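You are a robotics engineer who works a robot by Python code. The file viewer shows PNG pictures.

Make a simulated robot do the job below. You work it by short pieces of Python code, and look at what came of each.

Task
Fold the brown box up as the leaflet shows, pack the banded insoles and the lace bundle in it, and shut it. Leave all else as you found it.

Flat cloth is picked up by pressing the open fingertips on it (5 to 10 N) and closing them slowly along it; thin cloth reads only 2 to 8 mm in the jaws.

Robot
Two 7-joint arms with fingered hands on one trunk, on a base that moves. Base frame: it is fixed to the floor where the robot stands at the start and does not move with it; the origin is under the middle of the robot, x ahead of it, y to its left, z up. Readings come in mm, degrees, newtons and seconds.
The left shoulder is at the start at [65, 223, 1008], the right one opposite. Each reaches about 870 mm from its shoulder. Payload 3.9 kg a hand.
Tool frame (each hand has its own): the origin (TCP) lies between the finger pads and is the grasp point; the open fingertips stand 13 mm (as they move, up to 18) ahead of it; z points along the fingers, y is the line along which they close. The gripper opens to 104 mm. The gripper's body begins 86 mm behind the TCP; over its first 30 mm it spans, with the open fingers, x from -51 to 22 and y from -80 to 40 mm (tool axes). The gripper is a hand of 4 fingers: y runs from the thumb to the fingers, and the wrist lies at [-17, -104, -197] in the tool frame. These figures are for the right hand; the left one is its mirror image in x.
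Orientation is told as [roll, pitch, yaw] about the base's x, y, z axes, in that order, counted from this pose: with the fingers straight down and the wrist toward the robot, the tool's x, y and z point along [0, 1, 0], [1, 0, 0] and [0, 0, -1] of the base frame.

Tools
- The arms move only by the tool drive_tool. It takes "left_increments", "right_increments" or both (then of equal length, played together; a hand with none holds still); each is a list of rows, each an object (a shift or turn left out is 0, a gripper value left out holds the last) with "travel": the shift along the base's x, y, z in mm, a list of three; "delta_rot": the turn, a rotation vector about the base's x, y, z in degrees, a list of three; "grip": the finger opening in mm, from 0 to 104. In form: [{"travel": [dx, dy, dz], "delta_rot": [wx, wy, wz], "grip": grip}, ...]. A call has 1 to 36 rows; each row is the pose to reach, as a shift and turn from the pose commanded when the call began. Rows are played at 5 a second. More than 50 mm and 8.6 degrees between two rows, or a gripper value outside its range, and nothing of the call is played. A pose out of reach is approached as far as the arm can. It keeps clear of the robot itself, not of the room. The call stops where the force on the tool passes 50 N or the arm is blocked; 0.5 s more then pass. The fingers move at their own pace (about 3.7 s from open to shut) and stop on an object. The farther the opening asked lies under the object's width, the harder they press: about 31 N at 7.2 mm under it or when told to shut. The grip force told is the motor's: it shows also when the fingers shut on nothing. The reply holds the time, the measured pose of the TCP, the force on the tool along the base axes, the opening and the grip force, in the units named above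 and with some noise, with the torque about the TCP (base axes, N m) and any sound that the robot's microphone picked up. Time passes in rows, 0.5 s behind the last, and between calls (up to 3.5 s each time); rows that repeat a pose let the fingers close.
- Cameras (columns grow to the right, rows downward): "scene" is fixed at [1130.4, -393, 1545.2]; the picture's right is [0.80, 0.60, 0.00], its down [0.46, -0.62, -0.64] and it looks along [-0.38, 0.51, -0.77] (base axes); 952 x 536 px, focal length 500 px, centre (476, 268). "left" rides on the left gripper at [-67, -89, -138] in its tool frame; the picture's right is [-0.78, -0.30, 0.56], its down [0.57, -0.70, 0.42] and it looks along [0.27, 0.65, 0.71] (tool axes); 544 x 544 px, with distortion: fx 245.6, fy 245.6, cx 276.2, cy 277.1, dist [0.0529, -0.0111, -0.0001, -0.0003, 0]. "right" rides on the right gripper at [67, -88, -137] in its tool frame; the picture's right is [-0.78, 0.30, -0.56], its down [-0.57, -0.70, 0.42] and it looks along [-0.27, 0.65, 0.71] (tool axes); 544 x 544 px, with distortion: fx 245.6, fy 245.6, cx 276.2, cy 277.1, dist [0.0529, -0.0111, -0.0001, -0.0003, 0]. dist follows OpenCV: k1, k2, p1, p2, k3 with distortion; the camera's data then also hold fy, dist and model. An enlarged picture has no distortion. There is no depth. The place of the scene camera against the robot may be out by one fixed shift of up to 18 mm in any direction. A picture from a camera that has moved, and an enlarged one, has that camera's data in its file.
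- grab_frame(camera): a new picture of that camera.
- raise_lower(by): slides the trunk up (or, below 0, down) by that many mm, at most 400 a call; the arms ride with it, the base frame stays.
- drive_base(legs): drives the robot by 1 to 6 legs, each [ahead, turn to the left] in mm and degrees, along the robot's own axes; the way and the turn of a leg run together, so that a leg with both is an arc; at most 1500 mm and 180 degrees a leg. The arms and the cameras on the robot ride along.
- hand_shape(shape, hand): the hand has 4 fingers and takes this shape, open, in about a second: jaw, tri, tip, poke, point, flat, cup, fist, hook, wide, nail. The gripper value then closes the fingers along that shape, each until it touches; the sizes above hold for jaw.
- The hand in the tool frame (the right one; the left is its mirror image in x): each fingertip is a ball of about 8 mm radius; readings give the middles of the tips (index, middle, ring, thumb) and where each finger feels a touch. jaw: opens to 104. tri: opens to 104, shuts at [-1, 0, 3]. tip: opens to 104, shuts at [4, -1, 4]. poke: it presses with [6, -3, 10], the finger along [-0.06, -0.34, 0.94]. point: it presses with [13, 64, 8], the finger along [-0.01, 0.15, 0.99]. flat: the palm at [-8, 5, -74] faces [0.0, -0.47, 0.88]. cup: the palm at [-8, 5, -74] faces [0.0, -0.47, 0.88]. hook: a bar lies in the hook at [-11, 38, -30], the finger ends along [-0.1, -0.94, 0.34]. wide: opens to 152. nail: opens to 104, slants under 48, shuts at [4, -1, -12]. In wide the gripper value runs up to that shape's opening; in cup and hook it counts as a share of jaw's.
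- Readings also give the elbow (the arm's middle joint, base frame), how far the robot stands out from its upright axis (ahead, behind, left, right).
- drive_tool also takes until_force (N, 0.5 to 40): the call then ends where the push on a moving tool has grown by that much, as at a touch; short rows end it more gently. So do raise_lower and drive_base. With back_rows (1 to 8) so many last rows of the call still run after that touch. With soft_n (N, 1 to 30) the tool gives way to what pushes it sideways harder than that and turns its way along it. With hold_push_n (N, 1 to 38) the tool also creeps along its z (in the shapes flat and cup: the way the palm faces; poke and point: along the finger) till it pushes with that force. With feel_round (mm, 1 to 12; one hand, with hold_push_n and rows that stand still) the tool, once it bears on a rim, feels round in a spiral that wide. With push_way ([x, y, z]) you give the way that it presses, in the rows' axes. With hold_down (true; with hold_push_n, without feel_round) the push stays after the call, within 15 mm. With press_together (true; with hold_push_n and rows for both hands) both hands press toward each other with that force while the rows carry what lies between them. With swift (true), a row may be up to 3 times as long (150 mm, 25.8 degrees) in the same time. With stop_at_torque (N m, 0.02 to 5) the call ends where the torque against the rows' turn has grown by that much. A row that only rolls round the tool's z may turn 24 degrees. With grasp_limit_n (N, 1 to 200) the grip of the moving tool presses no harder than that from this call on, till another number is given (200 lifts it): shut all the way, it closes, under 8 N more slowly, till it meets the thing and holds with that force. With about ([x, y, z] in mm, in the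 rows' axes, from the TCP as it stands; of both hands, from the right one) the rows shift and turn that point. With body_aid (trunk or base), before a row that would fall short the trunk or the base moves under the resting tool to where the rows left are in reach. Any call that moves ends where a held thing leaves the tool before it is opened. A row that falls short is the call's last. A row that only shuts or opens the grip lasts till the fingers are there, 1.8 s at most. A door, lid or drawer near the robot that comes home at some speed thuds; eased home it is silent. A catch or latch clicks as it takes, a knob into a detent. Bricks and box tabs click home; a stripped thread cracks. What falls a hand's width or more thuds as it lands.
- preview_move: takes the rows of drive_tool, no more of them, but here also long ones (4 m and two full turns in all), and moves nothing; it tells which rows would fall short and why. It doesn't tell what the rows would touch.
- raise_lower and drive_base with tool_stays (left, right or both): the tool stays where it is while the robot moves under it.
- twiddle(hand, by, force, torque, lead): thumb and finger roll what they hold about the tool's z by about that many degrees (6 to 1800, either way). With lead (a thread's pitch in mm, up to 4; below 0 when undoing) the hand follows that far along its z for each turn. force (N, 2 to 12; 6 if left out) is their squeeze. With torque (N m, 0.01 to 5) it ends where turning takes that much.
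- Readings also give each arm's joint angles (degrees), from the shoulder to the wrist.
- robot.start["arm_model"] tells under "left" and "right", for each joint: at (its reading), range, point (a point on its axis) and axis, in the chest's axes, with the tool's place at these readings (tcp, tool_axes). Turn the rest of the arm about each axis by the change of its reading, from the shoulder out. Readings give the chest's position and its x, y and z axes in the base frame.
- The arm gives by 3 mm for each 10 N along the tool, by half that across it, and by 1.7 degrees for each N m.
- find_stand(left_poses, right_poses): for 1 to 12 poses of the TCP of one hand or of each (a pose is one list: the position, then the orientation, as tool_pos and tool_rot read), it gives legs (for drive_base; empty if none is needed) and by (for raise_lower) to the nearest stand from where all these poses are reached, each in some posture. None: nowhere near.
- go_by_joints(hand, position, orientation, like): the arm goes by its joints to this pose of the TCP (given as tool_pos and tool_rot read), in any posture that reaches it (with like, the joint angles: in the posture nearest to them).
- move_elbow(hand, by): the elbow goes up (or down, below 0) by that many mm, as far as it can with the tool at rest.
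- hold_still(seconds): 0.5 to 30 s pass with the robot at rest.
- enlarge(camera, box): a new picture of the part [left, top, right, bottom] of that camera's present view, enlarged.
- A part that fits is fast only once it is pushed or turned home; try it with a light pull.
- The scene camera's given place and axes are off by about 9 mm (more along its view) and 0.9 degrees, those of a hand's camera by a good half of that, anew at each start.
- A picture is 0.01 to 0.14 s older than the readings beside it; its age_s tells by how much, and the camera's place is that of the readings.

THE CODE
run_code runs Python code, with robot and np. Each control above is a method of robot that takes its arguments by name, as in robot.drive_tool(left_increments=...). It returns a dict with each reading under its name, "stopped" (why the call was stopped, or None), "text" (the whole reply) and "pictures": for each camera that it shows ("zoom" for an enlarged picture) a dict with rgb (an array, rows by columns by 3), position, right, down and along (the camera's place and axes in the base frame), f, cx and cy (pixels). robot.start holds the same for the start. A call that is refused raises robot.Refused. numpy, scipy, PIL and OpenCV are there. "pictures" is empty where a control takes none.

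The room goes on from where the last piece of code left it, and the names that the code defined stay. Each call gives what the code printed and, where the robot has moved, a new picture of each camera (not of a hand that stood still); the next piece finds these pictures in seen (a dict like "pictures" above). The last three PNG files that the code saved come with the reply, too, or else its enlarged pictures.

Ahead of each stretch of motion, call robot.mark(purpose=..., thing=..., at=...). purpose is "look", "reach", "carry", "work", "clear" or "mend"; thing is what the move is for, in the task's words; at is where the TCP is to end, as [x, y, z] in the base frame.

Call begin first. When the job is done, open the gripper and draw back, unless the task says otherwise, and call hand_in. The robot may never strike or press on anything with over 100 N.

Request:
begin()

```text
The code runs in /workdir/runs/start0.
clock: 0.0
left_tool_pos: [363.9, 350.0, 995.5]
left_tool_rot: [0.0, 0.0, 0.0]
left_ft_force: [0.5, 1.1, -0.3]
left_ft_torque: [-0.02, 0.02, 0.0]
left_finger_gap: 103.8
left_grasp_force: 0.1
left_shape: jaw
left_fingertips: [[-11.5, 58.6, 2.4], [10.4, 60.4, 4.7], [35.5, 59.7, 0.0], [0.0, -60.4, 1.0]]
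left_joint angles: [-13.8, 75.9, 58.1, 123.8, -91.0, 99.8, -160.4]
left_elbow: [52.1, 510.1, 963.6]
right_tool_pos: [504.4, -32.4, 940.7]
right_tool_rot: [0.0, 0.1, 0.0]
right_ft_force: [-0.9, -0.7, 0.2]
right_ft_torque: [0.01, -0.02, -0.01]
right_finger_gap: 103.9
right_grasp_force: 0.1
right_shape: jaw
right_fingertips: [[11.9, 59.4, 3.6], [-11.1, 60.1, 3.3], [-35.5, 59.1, -0.5], [0.3, -59.2, 1.1]]
right_joint angles: [83.1, 56.0, -51.4, 110.5, -112.6, 94.9, -112.7]
right_elbow: [331.7, -375.3, 1063.1]
trunk travel left (down, up): [-461.0, 479.0]
robot x, y, heading: [-1.1, -1.7, -0.1]
stands out: [582.0, 237.0, 573.0, 446.0]
chest position: [0.4, 0.3, 1008.0]
chest axes: [[1.0, 0.0, -0.0001], [0.0, 1.0, -0.0001], [0.0001, 0.0001, 1.0]]
at 0 s; pictures: scene, right, left
```

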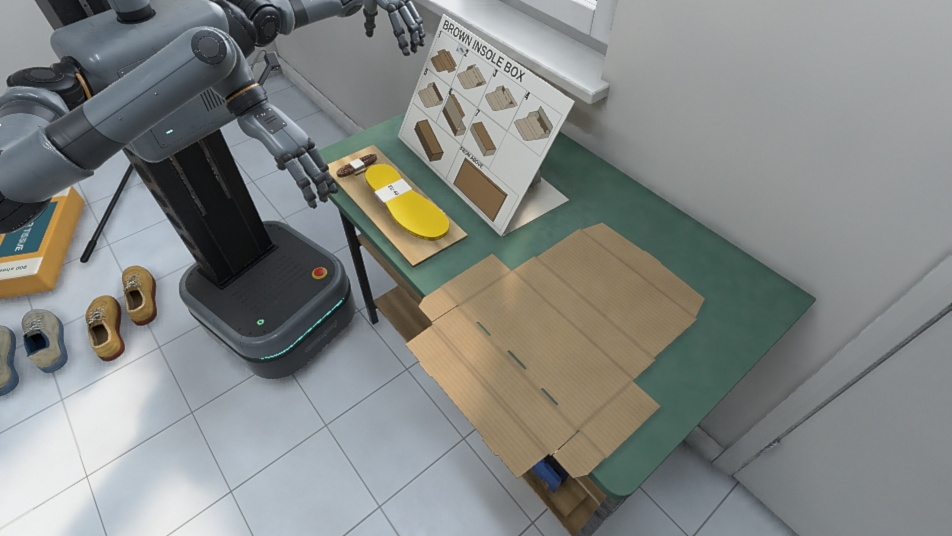

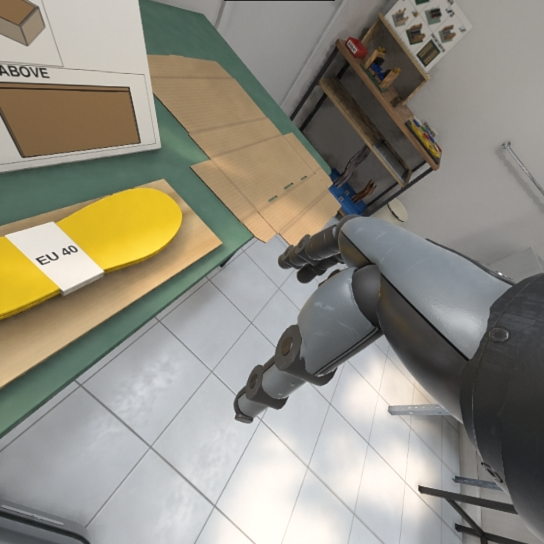

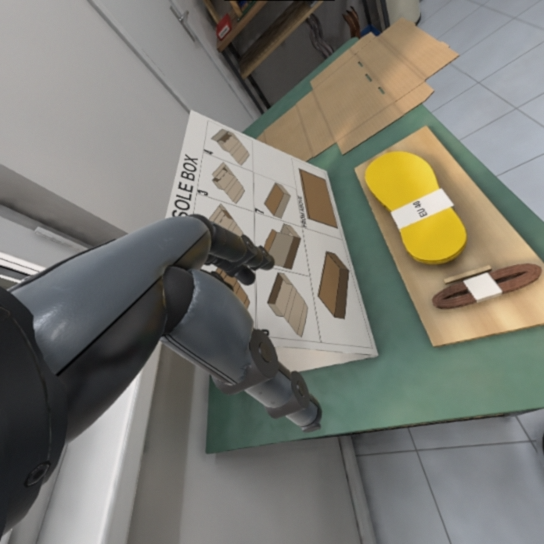

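```python
from PIL import Image
import cv2
def save(p,name):
    Image.fromarray(np.asarray(p['rgb']).astype(np.uint8)).save(name)
print(robot.start.keys())
for k,p in robot.start['pictures'].items():
    print(k,{a:(b if a!='rgb' else b.shape) for a,b in p.items()})
print(robot.start['arm_model'])
r=robot.enlarge(camera='scene',box=[390,10,590,240]); save(r['pictures']['zoom'],'z1.png')
print({a:(b if a!='rgb' else b.shape) for a,b in r['pictures']['zoom'].items()})
r=robot.enlarge(camera='scene',box=[395,210,715,490]); save(r['pictures']['zoom'],'z2.png')
r=robot.enlarge(camera='left',box=[160,100,400,380]); save(r['pictures']['zoom'],'z3.png')
```

```text
dict_keys(['stopped', 'text', 'clock', 'left_tool_pos', 'left_tool_rot', 'left_ft_force', 'left_ft_torque', 'left_finger_gap', 'left_grasp_force', 'left_shape', 'left_fingertips', 'left_joint angles', 'left_elbow', 'right_tool_pos', 'right_tool_rot', 'right_ft_force', 'right_ft_torque', 'right_finger_gap', 'right_grasp_force', 'right_shape', 'right_fingertips', 'right_joint angles', 'right_elbow', 'trunk travel left (down, up)', 'robot x, y, heading', 'stands out', 'chest position', 'chest axes', 'pictures', 'arm_model'])
scene {'position': array([1130.4, -393. , 1545.2]), 'right': array([0.803, 0.596, 0.   ]), 'down': array([ 0.4603, -0.6203, -0.6351]), 'along': array([-0.3785,  0.51  , -0.7724]), 'f': 499.6, 'cx': 476.0, 'cy': 268.0, 'age_s': 0.112, 'rgb': (536, 952, 3)}
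right {'position': array([ 417. ,   34.9, 1078.5]), 'right': array([ 0.2958, -0.7762,  0.5567]), 'down': array([-0.7028, -0.5715, -0.4235]), 'along': array([ 0.6469, -0.266 , -0.7147]), 'f': 245.6, 'cx': 276.2, 'cy': 277.1, 'fy': 245.6, 'dist': array([ 0.0529, -0.0111, -0.0001, -0.0003,  0.    ]), 'model': 'radial', 'age_s': 0.118, 'rgb': (544, 544, 3)}
left {'position': array([ 274.2,  282.7, 1133.4]), 'right': array([-0.2977, -0.776 , -0.5561]), 'down': array([-0.7019,  0.5728, -0.4236]), 'along': array([ 0.6472,  0.2642, -0.7151]), 'f': 245.6, 'cx': 276.2, 'cy': 277.1, 'fy': 245.6, 'dist': array([ 0.0529, -0.0111, -0.0001, -0.0003,  0.    ]), 'model': 'radial', 'age_s': 0.115, 'rgb': (544, 544, 3)}
{'left': {'at': [-13.81, 75.93, 58.06, 123.84, -90.98, 99.77, -160.44], 'range': [[-66.0, 170.0], [-23.0, 147.0], [-147.0, 147.0], [2.0, 144.0], [-164.0, 164.0], [-115.0, 115.0], [-172.0, 172.0]], 'point': [[69.9, 153.4, 0.1], [65.0, 222.8, 0.7], [54.2, 306.5, -19.2], [49.6, 509.4, -45.1], [127.7, 501.4, 36.3], [259.4, 366.9, 184.7], [292.5, 366.9, 140.8]], 'axis': [[0.0, -0.9553, -0.2956], [0.9711, 0.0706, -0.228], [0.1239, -0.9656, 0.2287], [0.7162, -0.0725, -0.6941], [-0.6395, 0.3302, -0.6943], [0.2673, 0.9422, 0.2019], [-0.6018, -0.0004, 0.7986]], 'slides': [False, False, False, False, False, False, False], 'tcp': [363.9, 350.2, -11.8], 'tool_axes': [[-0.0001, 1.0, 0.0004], [1.0, 0.0001, 0.0], [0.0, 0.0004, -1.0]]}, 'right': {'at': [83.13, 56.02, -51.41, 110.5, -112.59, 94.92, -112.66], 'range': [[-66.0, 170.0], [-23.0, 147.0], [-147.0, 147.0], [2.0, 144.0], [-164.0, 164.0], [-115.0, 115.0], [-172.0, 172.0]], 'point': [[69.9, -153.6, 0.1], [90.3, -217.8, 17.3], [157.3, -272.2, 25.7], [330.6, -376.7, 55.8], [385.8, -286.2, 94.9], [399.5, -49.4, 130.1], [432.6, -49.3, 86.2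]], 'axis': [[0.0, -0.9554, 0.2954], [-0.1194, -0.2933, -0.9485], [0.7734, -0.6266, 0.0964], [-0.295, -0.2211, 0.9296], [0.2548, 0.9194, 0.2995], [-0.7369, 0.3852, -0.5555], [0.602, 0.0, -0.7985]], 'slides': [False, False, False, False, False, False, False], 'tcp': [504.0, -32.5, -66.4], 'tool_axes': [[-0.0001, 1.0, 0.0], [1.0, 0.0001, 0.0002], [0.0002, 0.0, -1.0]]}}
{'position': array([1130.4, -393. , 1545.2]), 'right': array([0.803, 0.596, 0.   ]), 'down': array([ 0.4603, -0.6203, -0.6351]), 'along': array([-0.3785,  0.51  , -0.7724]), 'f': 1164.4, 'cx': 443.4, 'cy': 601.3, 'age_s': 0.112, 'rgb': (536, 952, 3)}
at 0 s; pictures: z1.png, z2.png, z3.png
```

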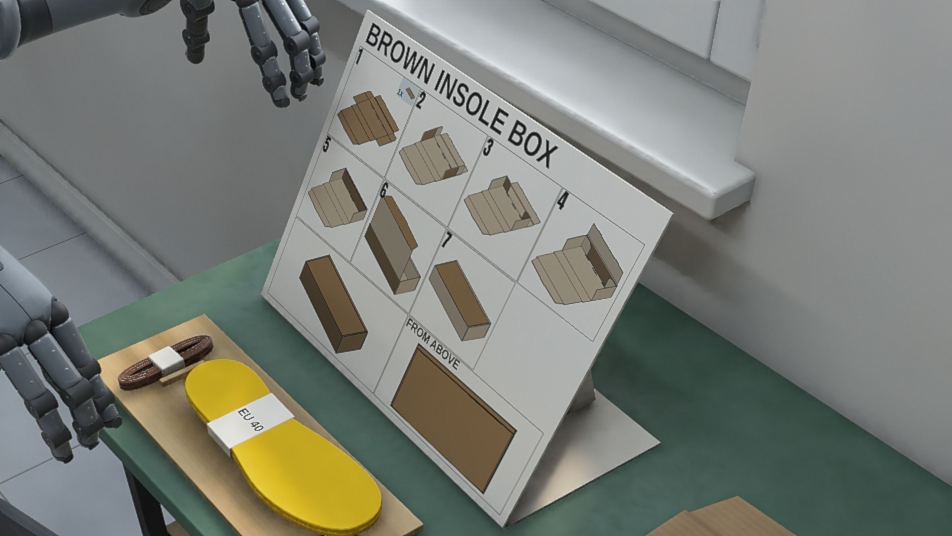

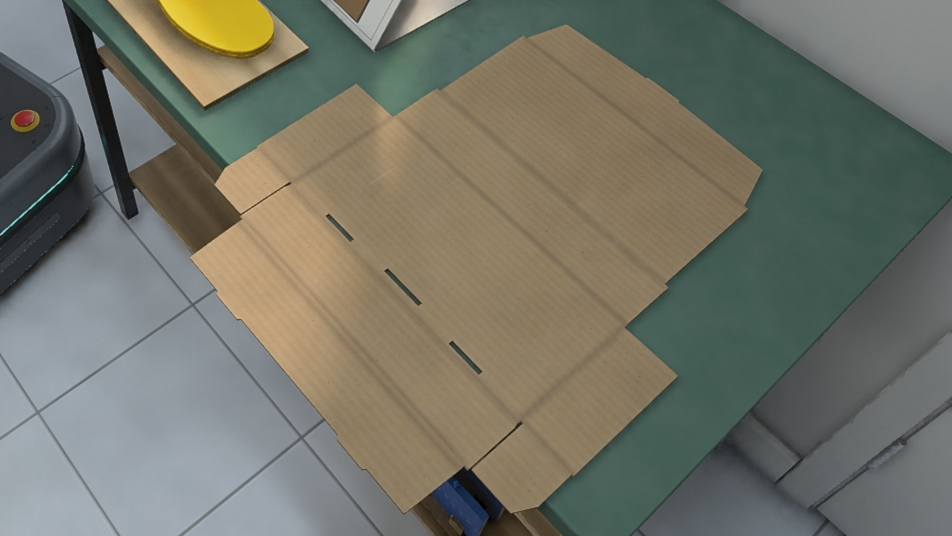

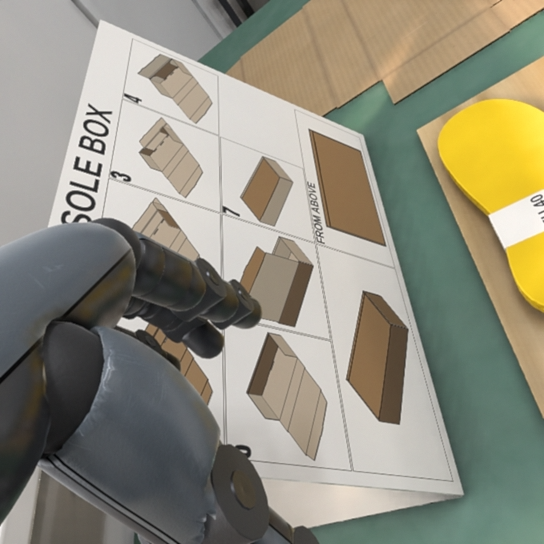

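```python
def zoom(cam,box,name=None):
    r=robot.enlarge(camera=cam,box=[int(b) for b in box]); p=r['pictures']['zoom']
    if name: save(p,name)
    return p
def ray(p,u,v):
    if 'dist' in p and p.get('dist') is not None:
        K=np.array([[p['f'],0,p['cx']],[0,p.get('fy',p['f']),p['cy']],[0,0,1.]])
        xy=cv2.undistortPoints(np.array([[[u,v]]],float),K,np.array(p['dist'],float))[0,0]
    else:
        xy=((u-p['cx'])/p['f'],(v-p['cy'])/p['f'])
    d=np.array(p['along'])+xy[0]*np.array(p['right'])+xy[1]*np.array(p['down'])
    return np.array(p['position'],float),d/np.linalg.norm(d)
def onz(p,u,v,z):
    o,d=ray(p,u,v); return o+d*(z-o[2])/d[2]
def proj(p,P):
    P=np.atleast_2d(np.array(P,float))-np.array(p['position'])
    c=np.stack([P@np.array(p['right']),P@np.array(p['down']),P@np.array(p['along'])],1)
    x=c[:,0]/c[:,2]; y=c[:,1]/c[:,2]
    if p.get('dist') is not None:
        k1,k2,p1,p2,k3=p['dist']; r2=x*x+y*y; s=1+k1*r2+k2*r2**2+k3*r2**3
        x,y=x*s+2*p1*x*y+p2*(r2+2*x*x),y*s+p1*(r2+2*y*y)+2*p2*x*y
    return np.stack([p['cx']+p['f']*x,p['cy']+p.get('fy',p['f'])*y],1)
def tri(obs):
    A=np.zeros((3,3));b=np.zeros(3);rs=[]
    for p,u,v in obs:
        o,d=ray(p,u,v);M=np.eye(3)-np.outer(d,d);A+=M;b+=M@o;rs.append((o,M))
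    P=np.linalg.solve(A,b)
    return P,[float(np.linalg.norm(M@(P-o))) for o,M in rs]
np.set_printoptions(precision=1,suppress=True,linewidth=160)
S0=robot.start['pictures']['scene'];L0=robot.start['pictures']['left'];R0=robot.start['pictures']['right']
zl=zoom('scene',[390,10,590,240])
corn=[(367,10),(672,213),(505,527),(262,295)]
dirs=[ray(zl,*c) for c in corn]
W,H=1500,1600
acc=np.zeros((H,W,3));wt=np.zeros((H,W,1))
for cy in (60,110,160,200):
  for cx in (450,520):
    z=zoom('scene',[cx-71,cy-40,cx+71,cy+40])
    src=np.array([proj(z,o+1000*d)[0] for o,d in dirs],np.float32)
    M=cv2.getPerspectiveTransform(src,np.array([[0,0],[W,0],[W,H],[0,H]],np.float32))
    w=cv2.warpPerspective(z['rgb'].astype(np.float32),M,(W,H),flags=cv2.INTER_CUBIC)
    m=(cv2.warpPerspective(np.ones(z['rgb'].shape[:2],np.float32),M,(W,H))>0.999).astype(np.uint8)
    m=cv2.erode(m,np.ones((9,9),np.uint8))[...,None]
    acc+=w*m;wt+=m
img=np.clip(acc/np.maximum(wt,1),0,255).astype(np.uint8)
Image.fromarray(img).save('leaf.png')
Image.fromarray(img[150:1050,0:780]).resize((1248,1440),Image.LANCZOS).save('leafa.png')
Image.fromarray(img[150:1050,720:1500]).resize((1248,1440),Image.LANCZOS).save('leafb.png')
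```

```text
at 0 s; pictures: leaf.png, leafa.png, leafb.png
```

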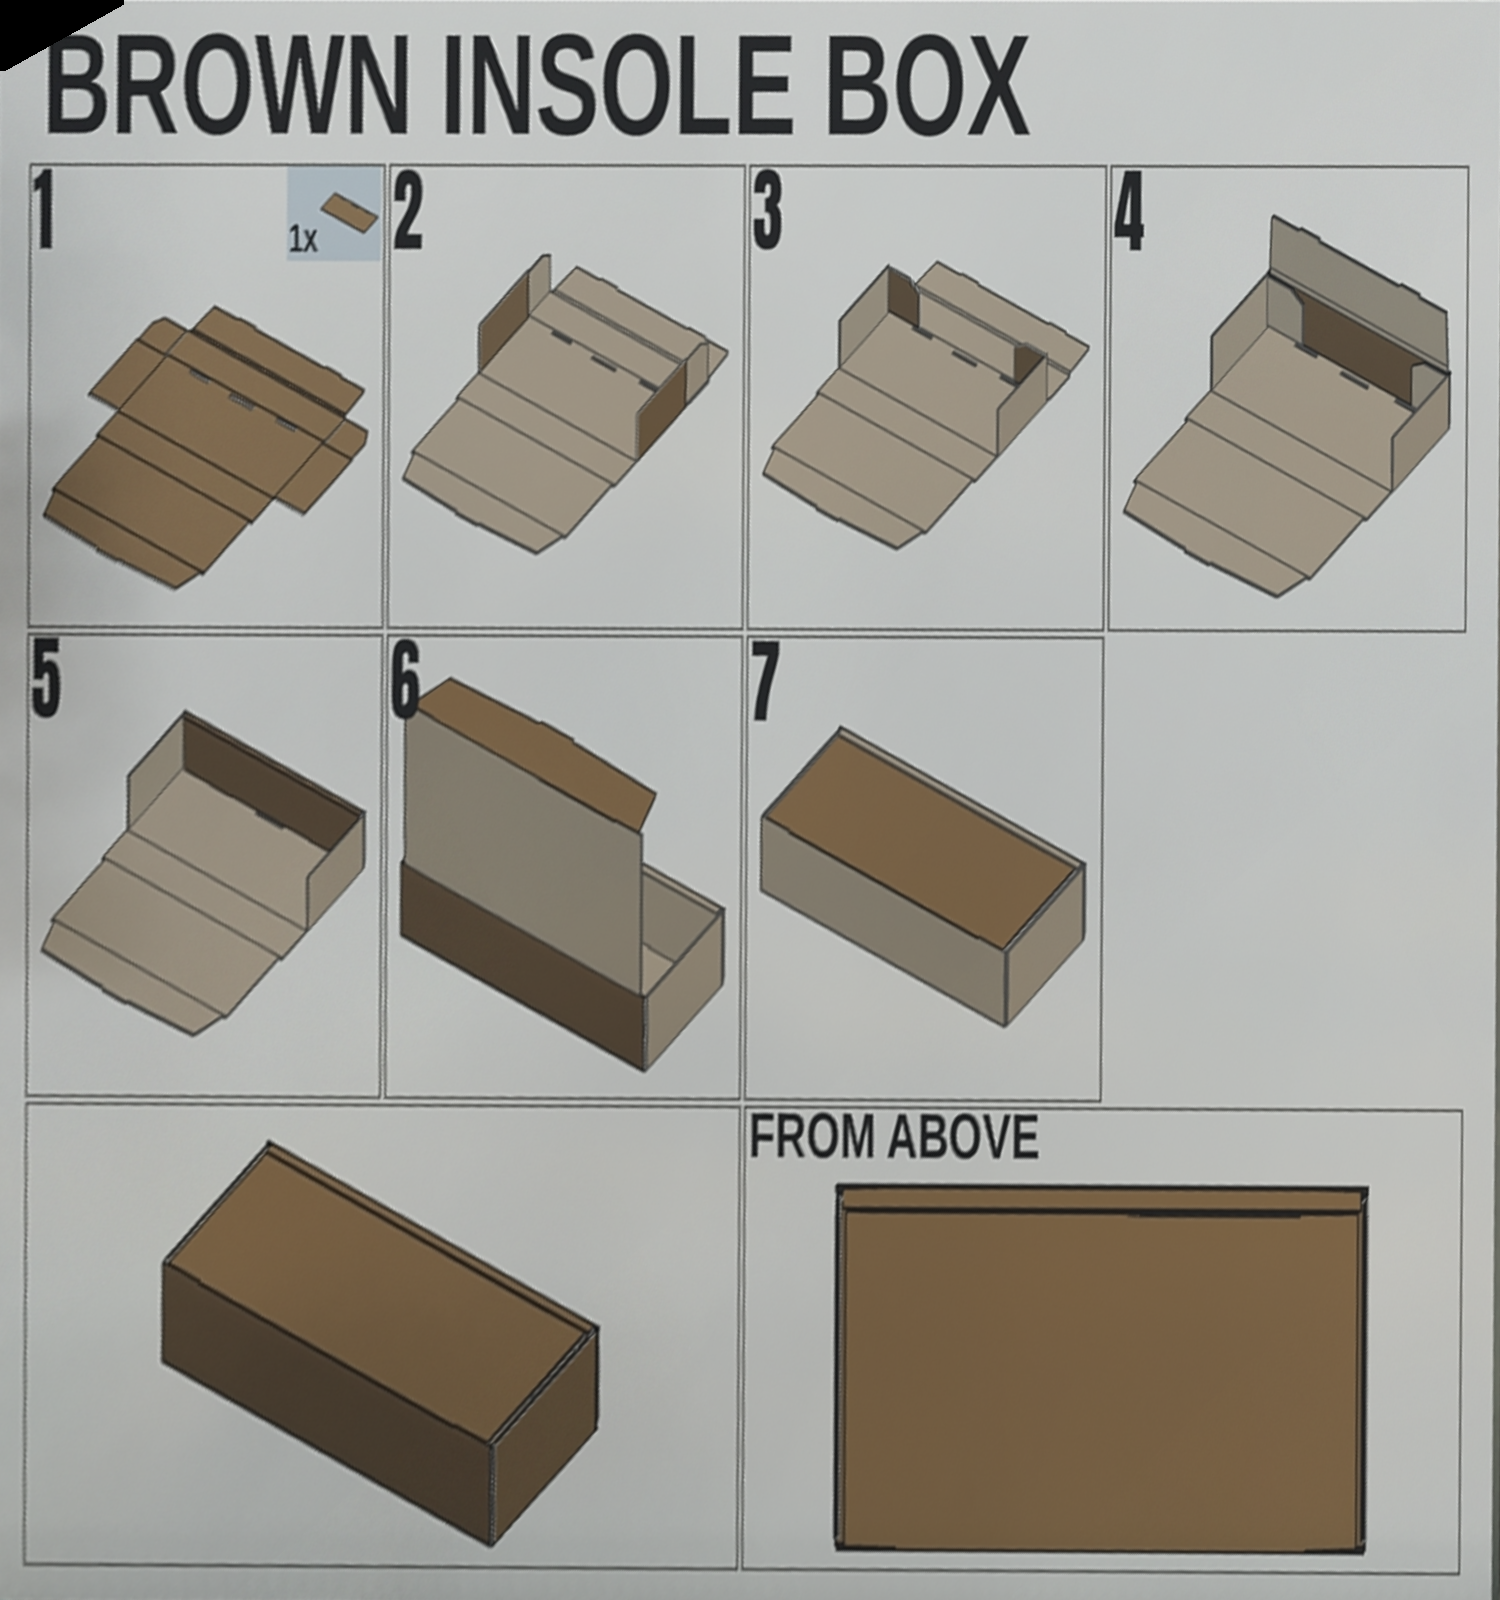

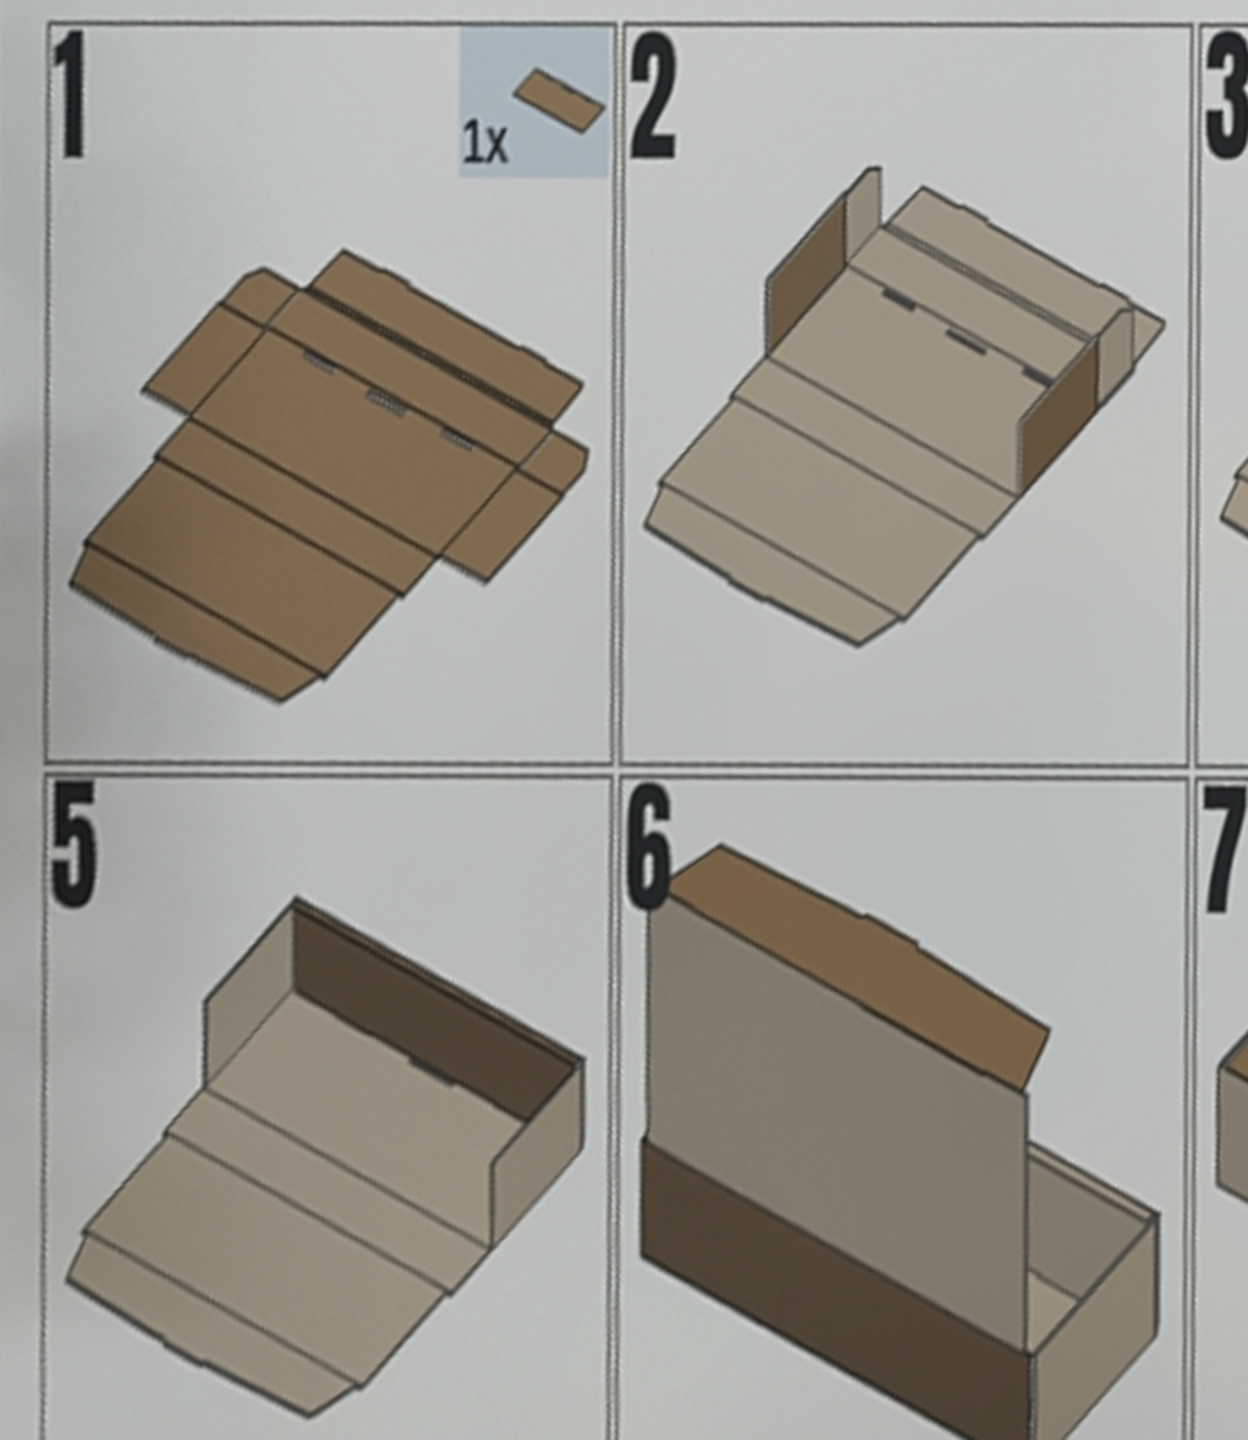

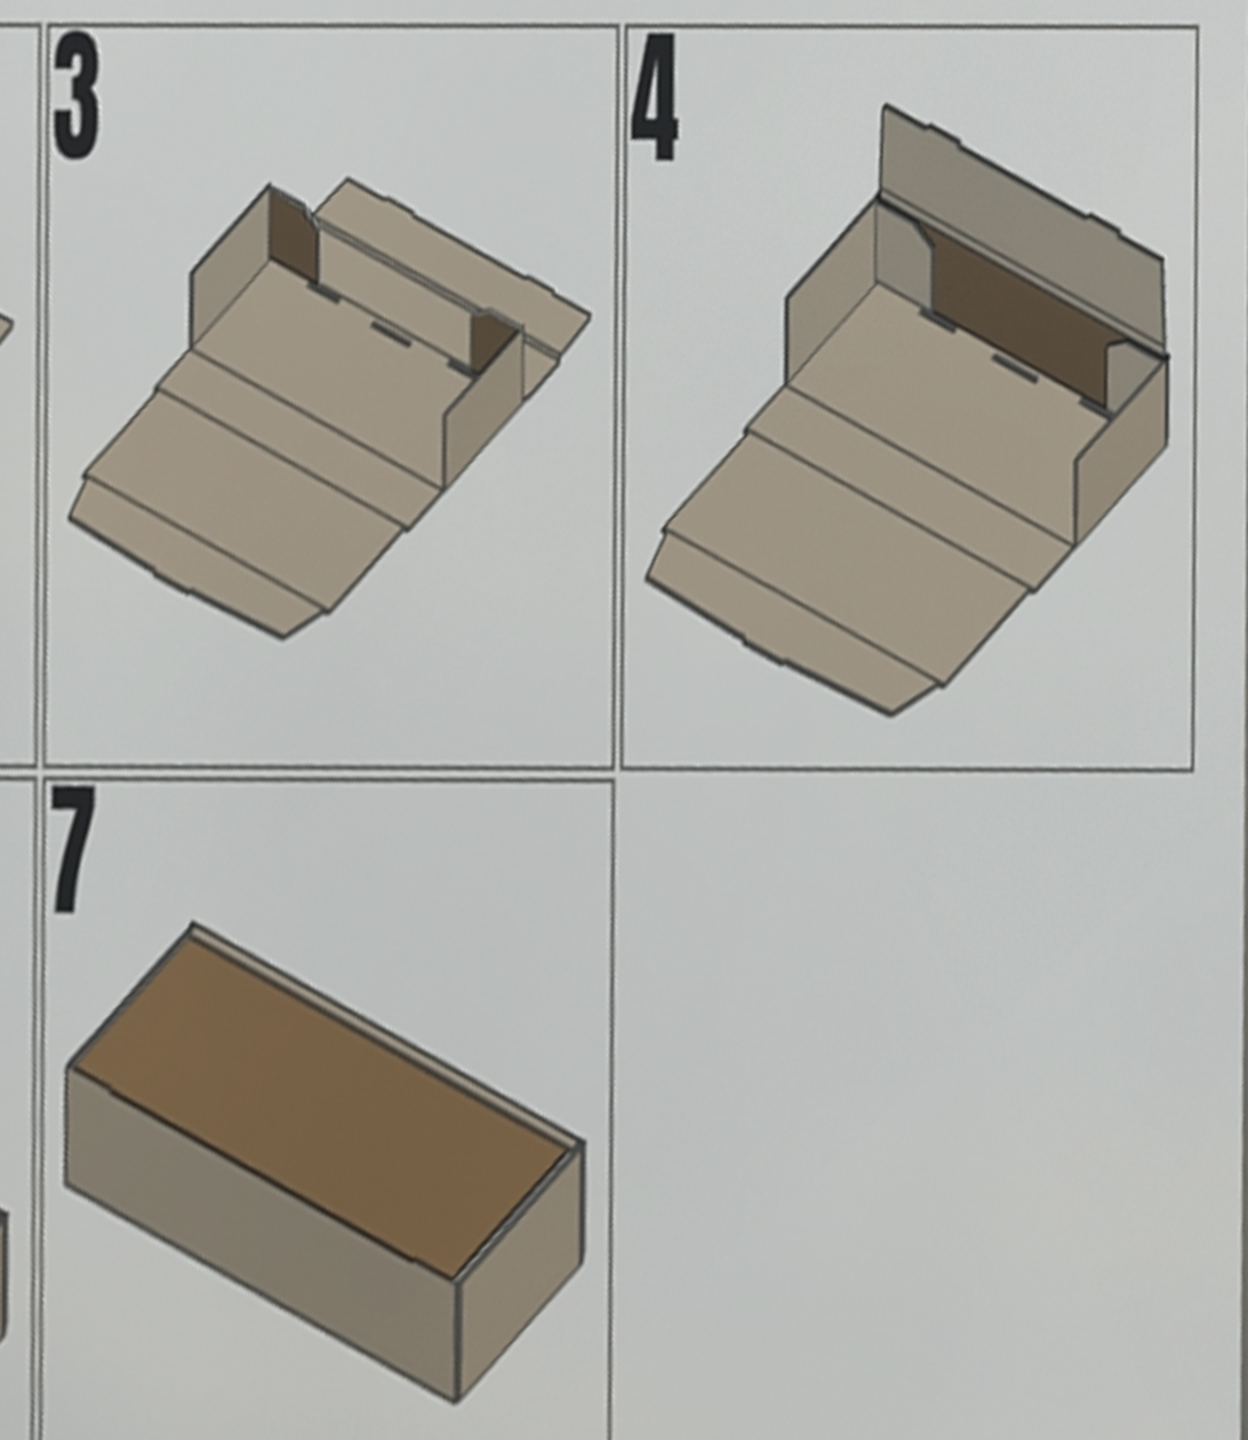

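```python
zs=zoom('scene',[395,210,715,490])
zr=zoom('right',[140,40,360,260],'zr.png')
zL=zoom('left',[290,0,470,180],'zL.png')
zg=zoom('scene',[310,130,490,280],'zg.png')
```

```text
at 0 s; pictures: zr.png, zL.png, zg.png
```

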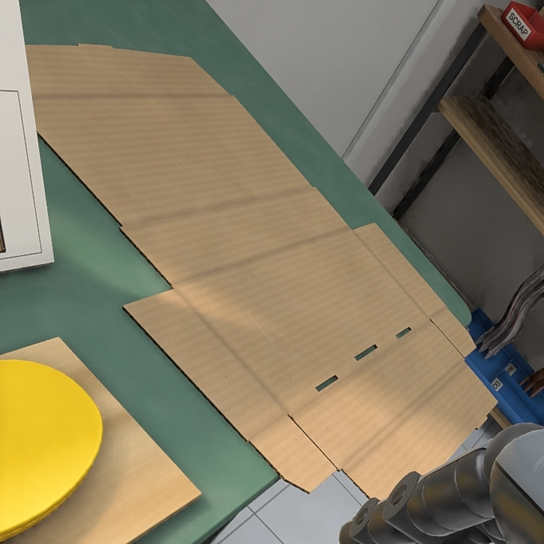

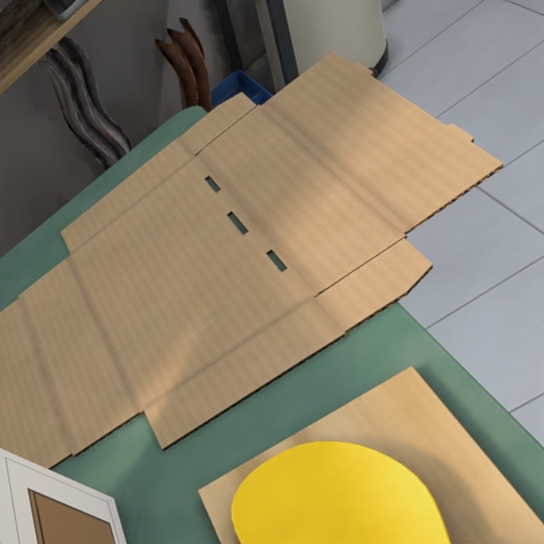

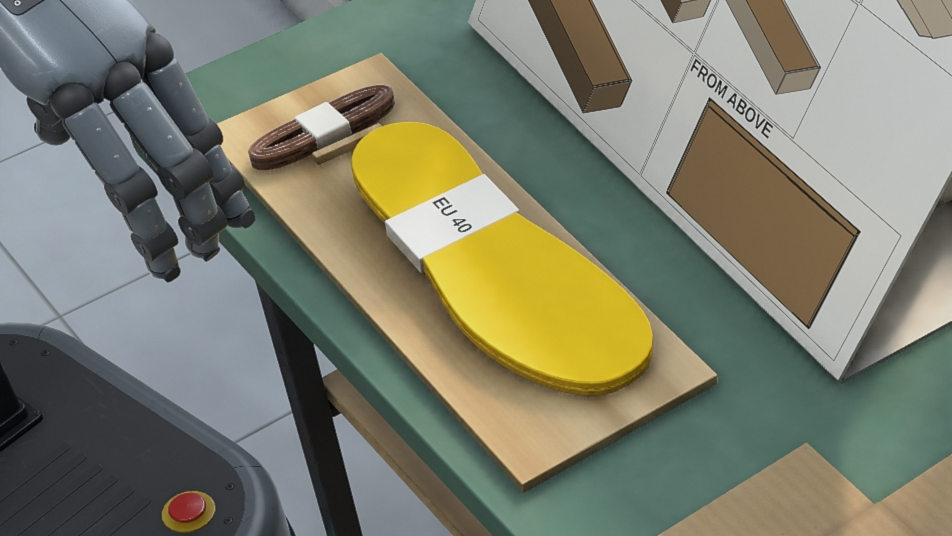

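```python
pts={'sideL_back':[(zs,357,85),(zr,123,306),(zL,163,448)],
'sideL_in':[(zs,393,117),(zr,173,289),(zL,144,411)],
'sideR_back':[(zs,677,376),(zr,377,223),(zL,61,233)],
'slotL':[(zs,339,227),(zr,327,383),(zL,276,260)],
'slotM':[(zs,403,287),(zr,366,352),(zL,237,223)],
'slotR':[(zs,465,358),(zr,403,333),(zL,212,184)],
'cutL':[(zs,290,184),(zr,289,415),(zL,316,296)],
'board1':[(zg,717,376),(zr,58,337),(zL,199,490)],
'board2':[(zg,524,484),(zr,201,494),(zL,412,367)],
'earL':[(zs,215,184),(zr,309,492),(zL,432,266)],
}
for k,o in pts.items():
    P,e=tri(o); P2,e2=tri(o[1:]); print(k,P,np.round(e,1),P2,np.round(e2,1))
```

```text
sideL_back [767.5 152.8 782.5] [ 6.1 12.6  9.1] [807.2 151.5 750.8] [0. 0.]
sideL_in [820.7 141.  780.5] [ 5.8 12.2  8.7] [864.2 138.6 749.4] [0. 0.]
sideR_back [1168.    55.   775.8] [ 4.  11.4  8.5] [1245.6   44.4  743.9] [1.1 1.1]
slotL [853.9   6.  781.1] [2.9 8.1 9. ] [899.7  -5.8 752.1] [0.7 0.7]
slotM [936.1 -10.1 778.6] [2.3 7.8 8.2] [985.9 -22.9 751.1] [0.6 0.6]
slotR [1016.   -34.2  776.6] [2.1 7.5 8.1] [1071.1  -48.6  749.9] [1.1 1.1]
cutL [787.7  17.5 781.7] [3.6 8.1 9.6] [828.7   7.  752. ] [0.2 0.2]
board1 [699.5 159.8 789.1] [ 6.6 13.3 10.2] [735.4 159.6 755.8] [0.2 0.2]
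board2 [663.6  37.1 790.4] [ 4.9  9.3 10.7] [696.5  27.7 758. ] [0. 0.]
earL [731.  -24.7 783.5] [5.3 6.6 9.9] [767.5 -37.7 753.9] [0. 0.]
at 0 s; pictures: none, as the robot has not moved
```

```python
zh1=zoom('scene',[270,140,360,220],'a.png')
zh2=zoom('scene',[350,0,440,70],'b.png')
zh3=zoom('right',[200,220,420,440]); zh4=zoom('left',[140,220,360,440])
Image.fromarray(np.hstack([zh3['rgb'],zh4['rgb']])).save('c.png')
from scipy.spatial.transform import Rotation as Rot
R00=np.array([[0,1,0],[1,0,0],[0,0,-1.]]).T
def rpy2R(rpy): return Rot.from_euler('xyz',rpy,degrees=True).as_matrix()@R00
def R2rpy(R): return Rot.from_matrix(R@R00.T).as_euler('xyz',degrees=True)
def tips(r,h):
    return np.array(r[h+'_tool_pos'])+np.array(r[h+'_fingertips'])@rpy2R(r[h+'_tool_rot']).T
st=robot.start
print(proj(zh1,tips(st,'right')));print(proj(zh2,tips(st,'left')));print(proj(zh3,tips(st,'right')));print(proj(zh4,tips(st,'left')))
```

```text
[[662.6 453.2]
 [598.9 503.4]
 [521.3 545.6]
 [323.4 289.1]]
[[621.4 514.6]
 [678.2 492.1]
 [732.4 439.3]
 [338.8 368.2]]
[[211.9 109.3]
 [262.9 145.8]
 [319.9 182.2]
 [112.6 494.8]]
[[308.  106.3]
 [263.6 142.1]
 [203.9 177.7]
 [409.2 490.7]]
at 0 s; pictures: a.png, b.png, c.png
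```

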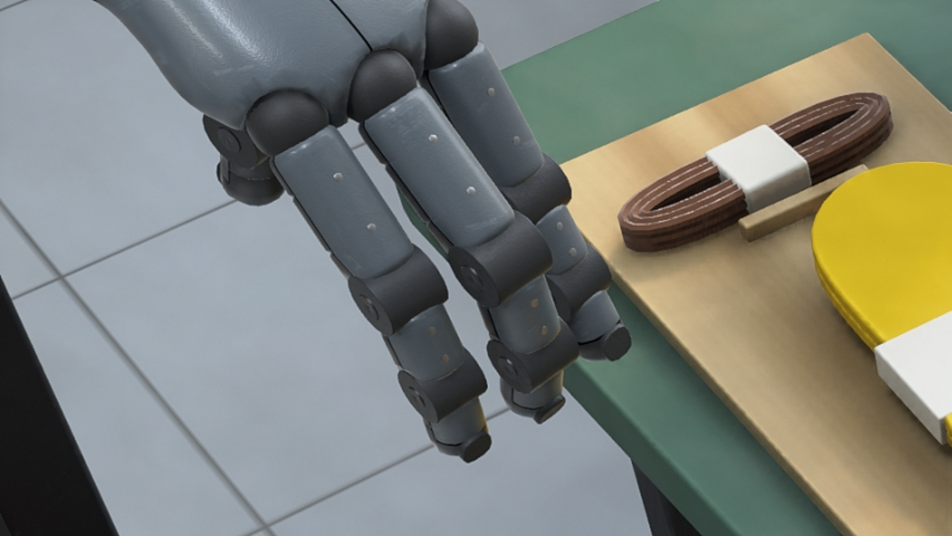

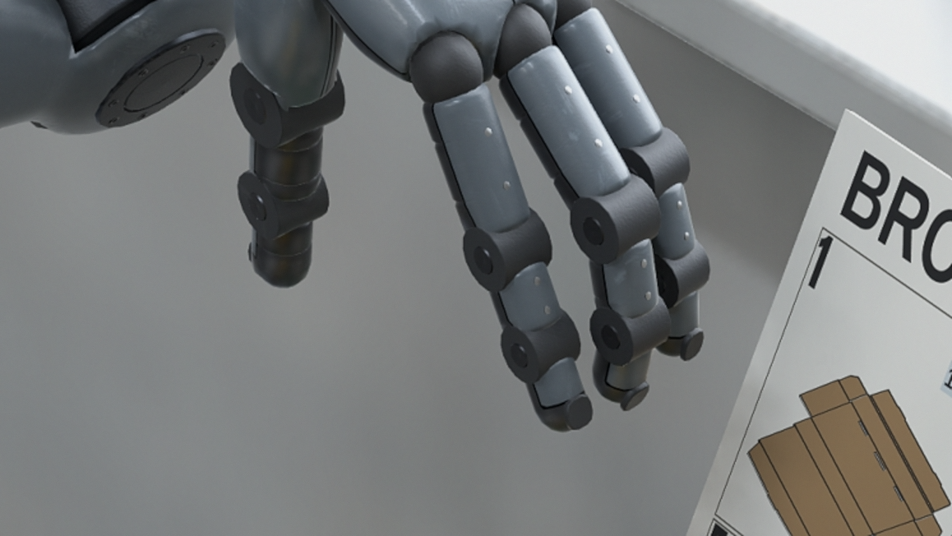

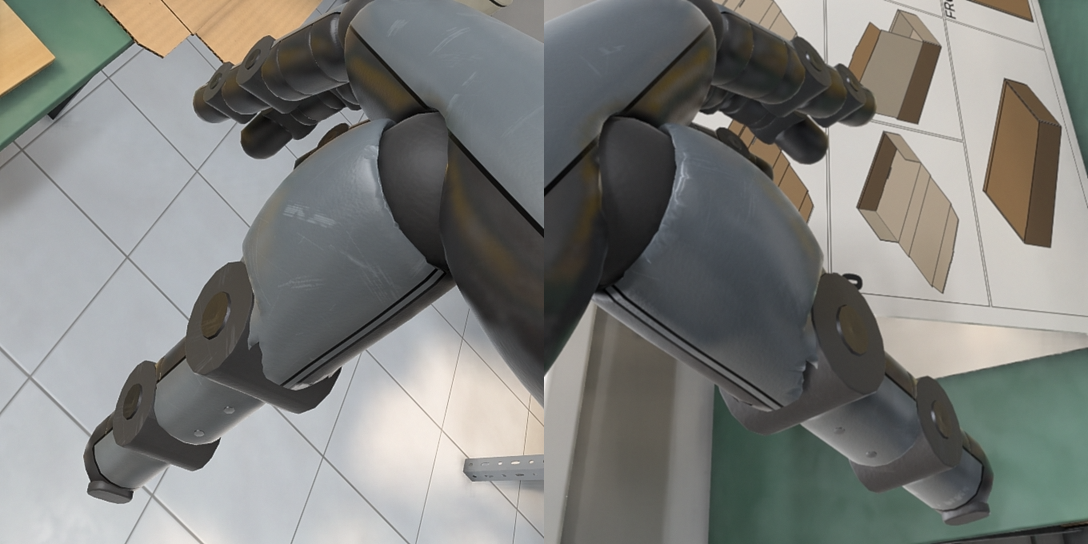

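```python
from scipy.optimize import least_squares
zL3=zoom('left',[160,100,400,380])
# tag pictures
def tag(p,cam,r):
    p['cam']=cam
    if cam!='scene': p['Rt']=rpy2R(r[cam+'_tool_rot'])
    return p
for p in (zs,zg,zh1,zh2,zl,S0): tag(p,'scene',st)
for p in (zr,zh3,R0): tag(p,'right',st)
for p in (zL,zh4,zL3,L0): tag(p,'left',st)
CAL={'scene':np.zeros(6),'left':np.zeros(6),'right':np.zeros(6)}
def cor(p,cal=None):
    cal=cal or CAL; c=cal[p['cam']]; q=dict(p)
    Rt=p.get('Rt',np.eye(3))
    dR=Rot.from_rotvec(Rt@c[3:],degrees=True).as_matrix()
    q['position']=np.array(p['position'])+Rt@c[:3]
    for k in('right','down','along'): q[k]=dR@np.array(p[k])
    return q
known=[]
for P,uv in zip(tips(st,'right'),[(598,335),(530,392),(457,430),(250,178)]): known.append((P,zh1,uv,1.5))
for P,uv in zip(tips(st,'left'),[(558,403),(619,382),(677,333),(281,260)]): known.append((P,zh2,uv,1.5))
for P,uv in zip(tips(st,'right')[[0,1,3]],[(212,104),(262,139),(116,466)]): known.append((P,zh3,uv,1.5))
for P,uv in zip(tips(st,'left')[[0,1,3]],[(313,107),(262,143),(413,482)]): known.append((P,zh4,uv,1.5))
flat={k:v for k,v in pts.items() if not k.startswith('board')}
flat['lidR']=[(zs,747,209),(zr,234,95)]
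flat['tuckR']=[(zs,762,171),(zr,191,57)]
flat['backR']=[(zs,667,286),(zr,315,187),(zL,19,297)]
flat['backL']=[(zs,436,89),(zr,120,227),(zL,74,455)]
flat['cutR']=[(zs,520,423),(zr,431,319),(zL,196,154)]
free={k:v for k,v in pts.items() if k.startswith('board')}
free['leafBR']=[(zg,839,379),(zr,53,263),(zL3,361,133)]
free['leafTR']=[(zl,672,213),(zL3,101,20)]
free['leafBL']=[(zl,262,295),(zL3,461,494)]
free['innerL']=[(zs,190,257),(zL,502,165)]
free['innerR']=[(zs,404,513),(zL,332,53)]
free['board3']=[(zg,381,53),(L0,433,346)]
def perp(q,uv,P):
    o,d=ray(q,*uv); v=P-o; e=v-d*(v@d)
    return np.array([e@q['right'],e@q['down'],e@q['along']]),v@d
ZB=[None]
def resid(x):
    cal={'scene':x[0:6],'left':x[6:12],'right':x[12:18]}; z=x[18]; out=[]
    out+=list(x[0:3]/14)+list(x[3:6]/0.7)+list(x[6:9]/3.5)+list(x[9:12]/0.4)+list(x[12:15]/3.5)+list(x[15:18]/0.4)
    for P,p,uv,s in known: out+=list(perp(cor(p,cal),uv,P)[0]/s)
    for grp,fl in((flat,1),(free,0)):
        for k,o in grp.items():
            oo=[(cor(p,cal),u,v) for p,u,v in o]; P,_=tri(oo)
            for q,u,v in oo:
                e,dist=perp(q,(u,v),P); out+=list(e/(0.3+dist/q['f']))
            if fl: out.append((P[2]-z)/1.0)
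    if ZB[0] is not None: out.append((z-ZB[0])/0.5)
    return np.array(out)
sol=least_squares(resid,np.r_[np.zeros(18),760])
x=sol.x; CAL={'scene':x[0:6],'left':x[6:12],'right':x[12:18]}
print({k:np.round(v,2).tolist() for k,v in CAL.items()},x[18],sol.cost, np.sqrt(np.diag(np.linalg.inv(sol.jac.T@sol.jac))))
for grp in(flat,free):
    for k,o in grp.items():
        P,e=tri([(cor(p),u,v) for p,u,v in o]);print(k,P,np.round(e,1))
```

```text
{'scene': [19.99, -7.59, -18.2, 0.07, -0.39, -0.07], 'left': [-0.24, -1.9, -2.77, 0.14, 0.05, 0.36], 'right': [0.83, -6.21, -6.35, 0.4, 0.25, -0.18]} 763.2575207530485 19.462695949396014 [4.4 2.8 4.5 0.2 0.2 0.1 1.3 1.2 1.5 0.1 0.2 0.2 1.2 1.1 1.5 0.1 0.2 0.2 1.3]
sideL_back [788.8 152.3 763. ] [0.5 0.2 0.4]
sideL_in [843.2 139.6 762.2] [0.5 0.2 0.4]
sideR_back [1192.4   49.7  763.3] [0.3 1.3 1.2]
slotL [877.5  -1.3 764. ] [0.2 0.4 0.5]
slotM [960.3 -17.8 763.3] [0.2 0.6 0.6]
slotR [1040.3  -42.3  762.8] [0.5 1.2 1.2]
cutL [810.3  10.7 763. ] [0.4 0.4 0. ]
earL [752.2 -33.4 763.7] [0.1 0.5 0.4]
lidR [1177.5  248.   763.9] [0.2 0.2]
tuckR [1172.9  300.9  763.5] [0.5 0.5]
backR [1150.3  124.8  762.9] [0.3 0.5 0.4]
backL [859.  198.  763.4] [0.2 0.6 0.5]
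cutR [1105.9  -64.1  763.5] [0.8 1.2 0.7]
board1 [719.  160.2 768.1] [0.3 0.4 0.4]
board2 [682.8  31.3 768.4] [0.7 0.4 0.5]
leafBR [776.6 201.3 767.2] [0.4 2.2 2. ]
leafTR [ 820.1  345.4 1024. ] [0.8 0.8]
leafBL [377.  326.2 767.2] [0.6 0.6]
innerL [ 787.  -108.9  763.5] [0.1 0.1]
innerR [1068.9 -180.   763.3] [0.1 0.1]
board3 [354.2 262.1 770.1] [0.5 0.5]
at 0 s; pictures: 022_zoom.png
```

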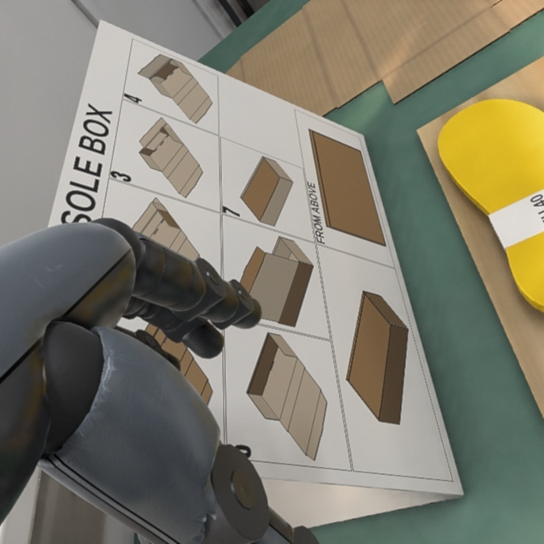

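```python
def Z(cam,box,name=None):
    r=robot.enlarge(camera=cam,box=[int(b) for b in box]); p=r['pictures']['zoom']
    tag(p,cam,LAST[0])
    if name: save(p,name)
    return p
LAST=[st]
O=np.array([(810.3+1105.9)/2,(10.7-64.1)/2,763.0]); ang=np.degrees(np.arctan2(49.7-152.3,1192.4-788.8)); print(ang)
def mkB(ang): return Rot.from_euler('z',ang,degrees=True).as_matrix()
B=mkB(ang)
def W(p): return O+np.array(p,float)@B.T
def Lc(P): return (np.array(P,float)-O)@B
def topview(ur,vr,s,w=0,name='top.png',grid=20,n=2,pics=None):
    us=np.arange(ur[0],ur[1],1/s); vs=np.arange(vr[1],vr[0],-1/s)
    U,V=np.meshgrid(us,vs); P=W(np.stack([U.ravel(),V.ravel(),np.full(U.size,w)],1))
    img=np.zeros(U.shape+(3,),np.uint8)
    if pics is None:
        uv=proj(cor(S0),P); lo=np.clip(uv.min(0),0,[952,536]); hi=np.clip(uv.max(0),0,[952,536]); pics=[]
        for i in range(n):
            for j in range(n):
                a=lo+(hi-lo)*[i/n,j/n]; b=lo+(hi-lo)*[(i+1)/n,(j+1)/n]
                pics.append(Z('scene',[max(a[0]-2,0),max(a[1]-2,0),min(b[0]+2,952),min(b[1]+2,536)]))
    for p in pics:
        uv=proj(cor(p),P).reshape(U.shape+(2,)).astype(np.float32); h,wd=p['rgb'].shape[:2]
        m=(uv[...,0]>1)&(uv[...,0]<wd-2)&(uv[...,1]>1)&(uv[...,1]<h-2)
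        im=cv2.remap(np.ascontiguousarray(p['rgb']),uv[...,0],uv[...,1],cv2.INTER_CUBIC); img[m]=im[m]
    if grid:
        ov=img.copy()
        for u in range(int(np.ceil(ur[0]/grid))*grid,int(ur[1]),grid):
            x=int(round((u-ur[0])*s)); cv2.line(ov,(x,0),(x,img.shape[0]),(0,0,255),1)
        for v in range(int(np.ceil(vr[0]/grid))*grid,int(vr[1]),grid):
            y=int(round((vr[1]-v)*s)); cv2.line(ov,(0,y),(img.shape[1],y),(0,0,255),1)
        img=cv2.addWeighted(ov,0.25,img,0.75,0)
        for u in range(int(np.ceil(ur[0]/grid))*grid,int(ur[1]),grid):
            cv2.putText(img,str(u),(int((u-ur[0])*s)-12,12),0,0.4,(255,255,0),1)
        for v in range(int(np.ceil(vr[0]/grid))*grid,int(vr[1]),grid):
            cv2.putText(img,str(v),(2,int((vr[1]-v)*s)+4),0,0.4,(255,255,0),1)
    Image.fromarray(img).save(name)
    return img
_=topview((-260,260),(-160,400),3,name='top.png')
_=topview((-780,380),(-200,540),1.3,name='top2.png',grid=50)
print(Lc([0,0,0]))
```

```text
-14.263156259845266
[-935.1 -210.2 -763. ]
at 0 s; pictures: top.png, top2.png
```

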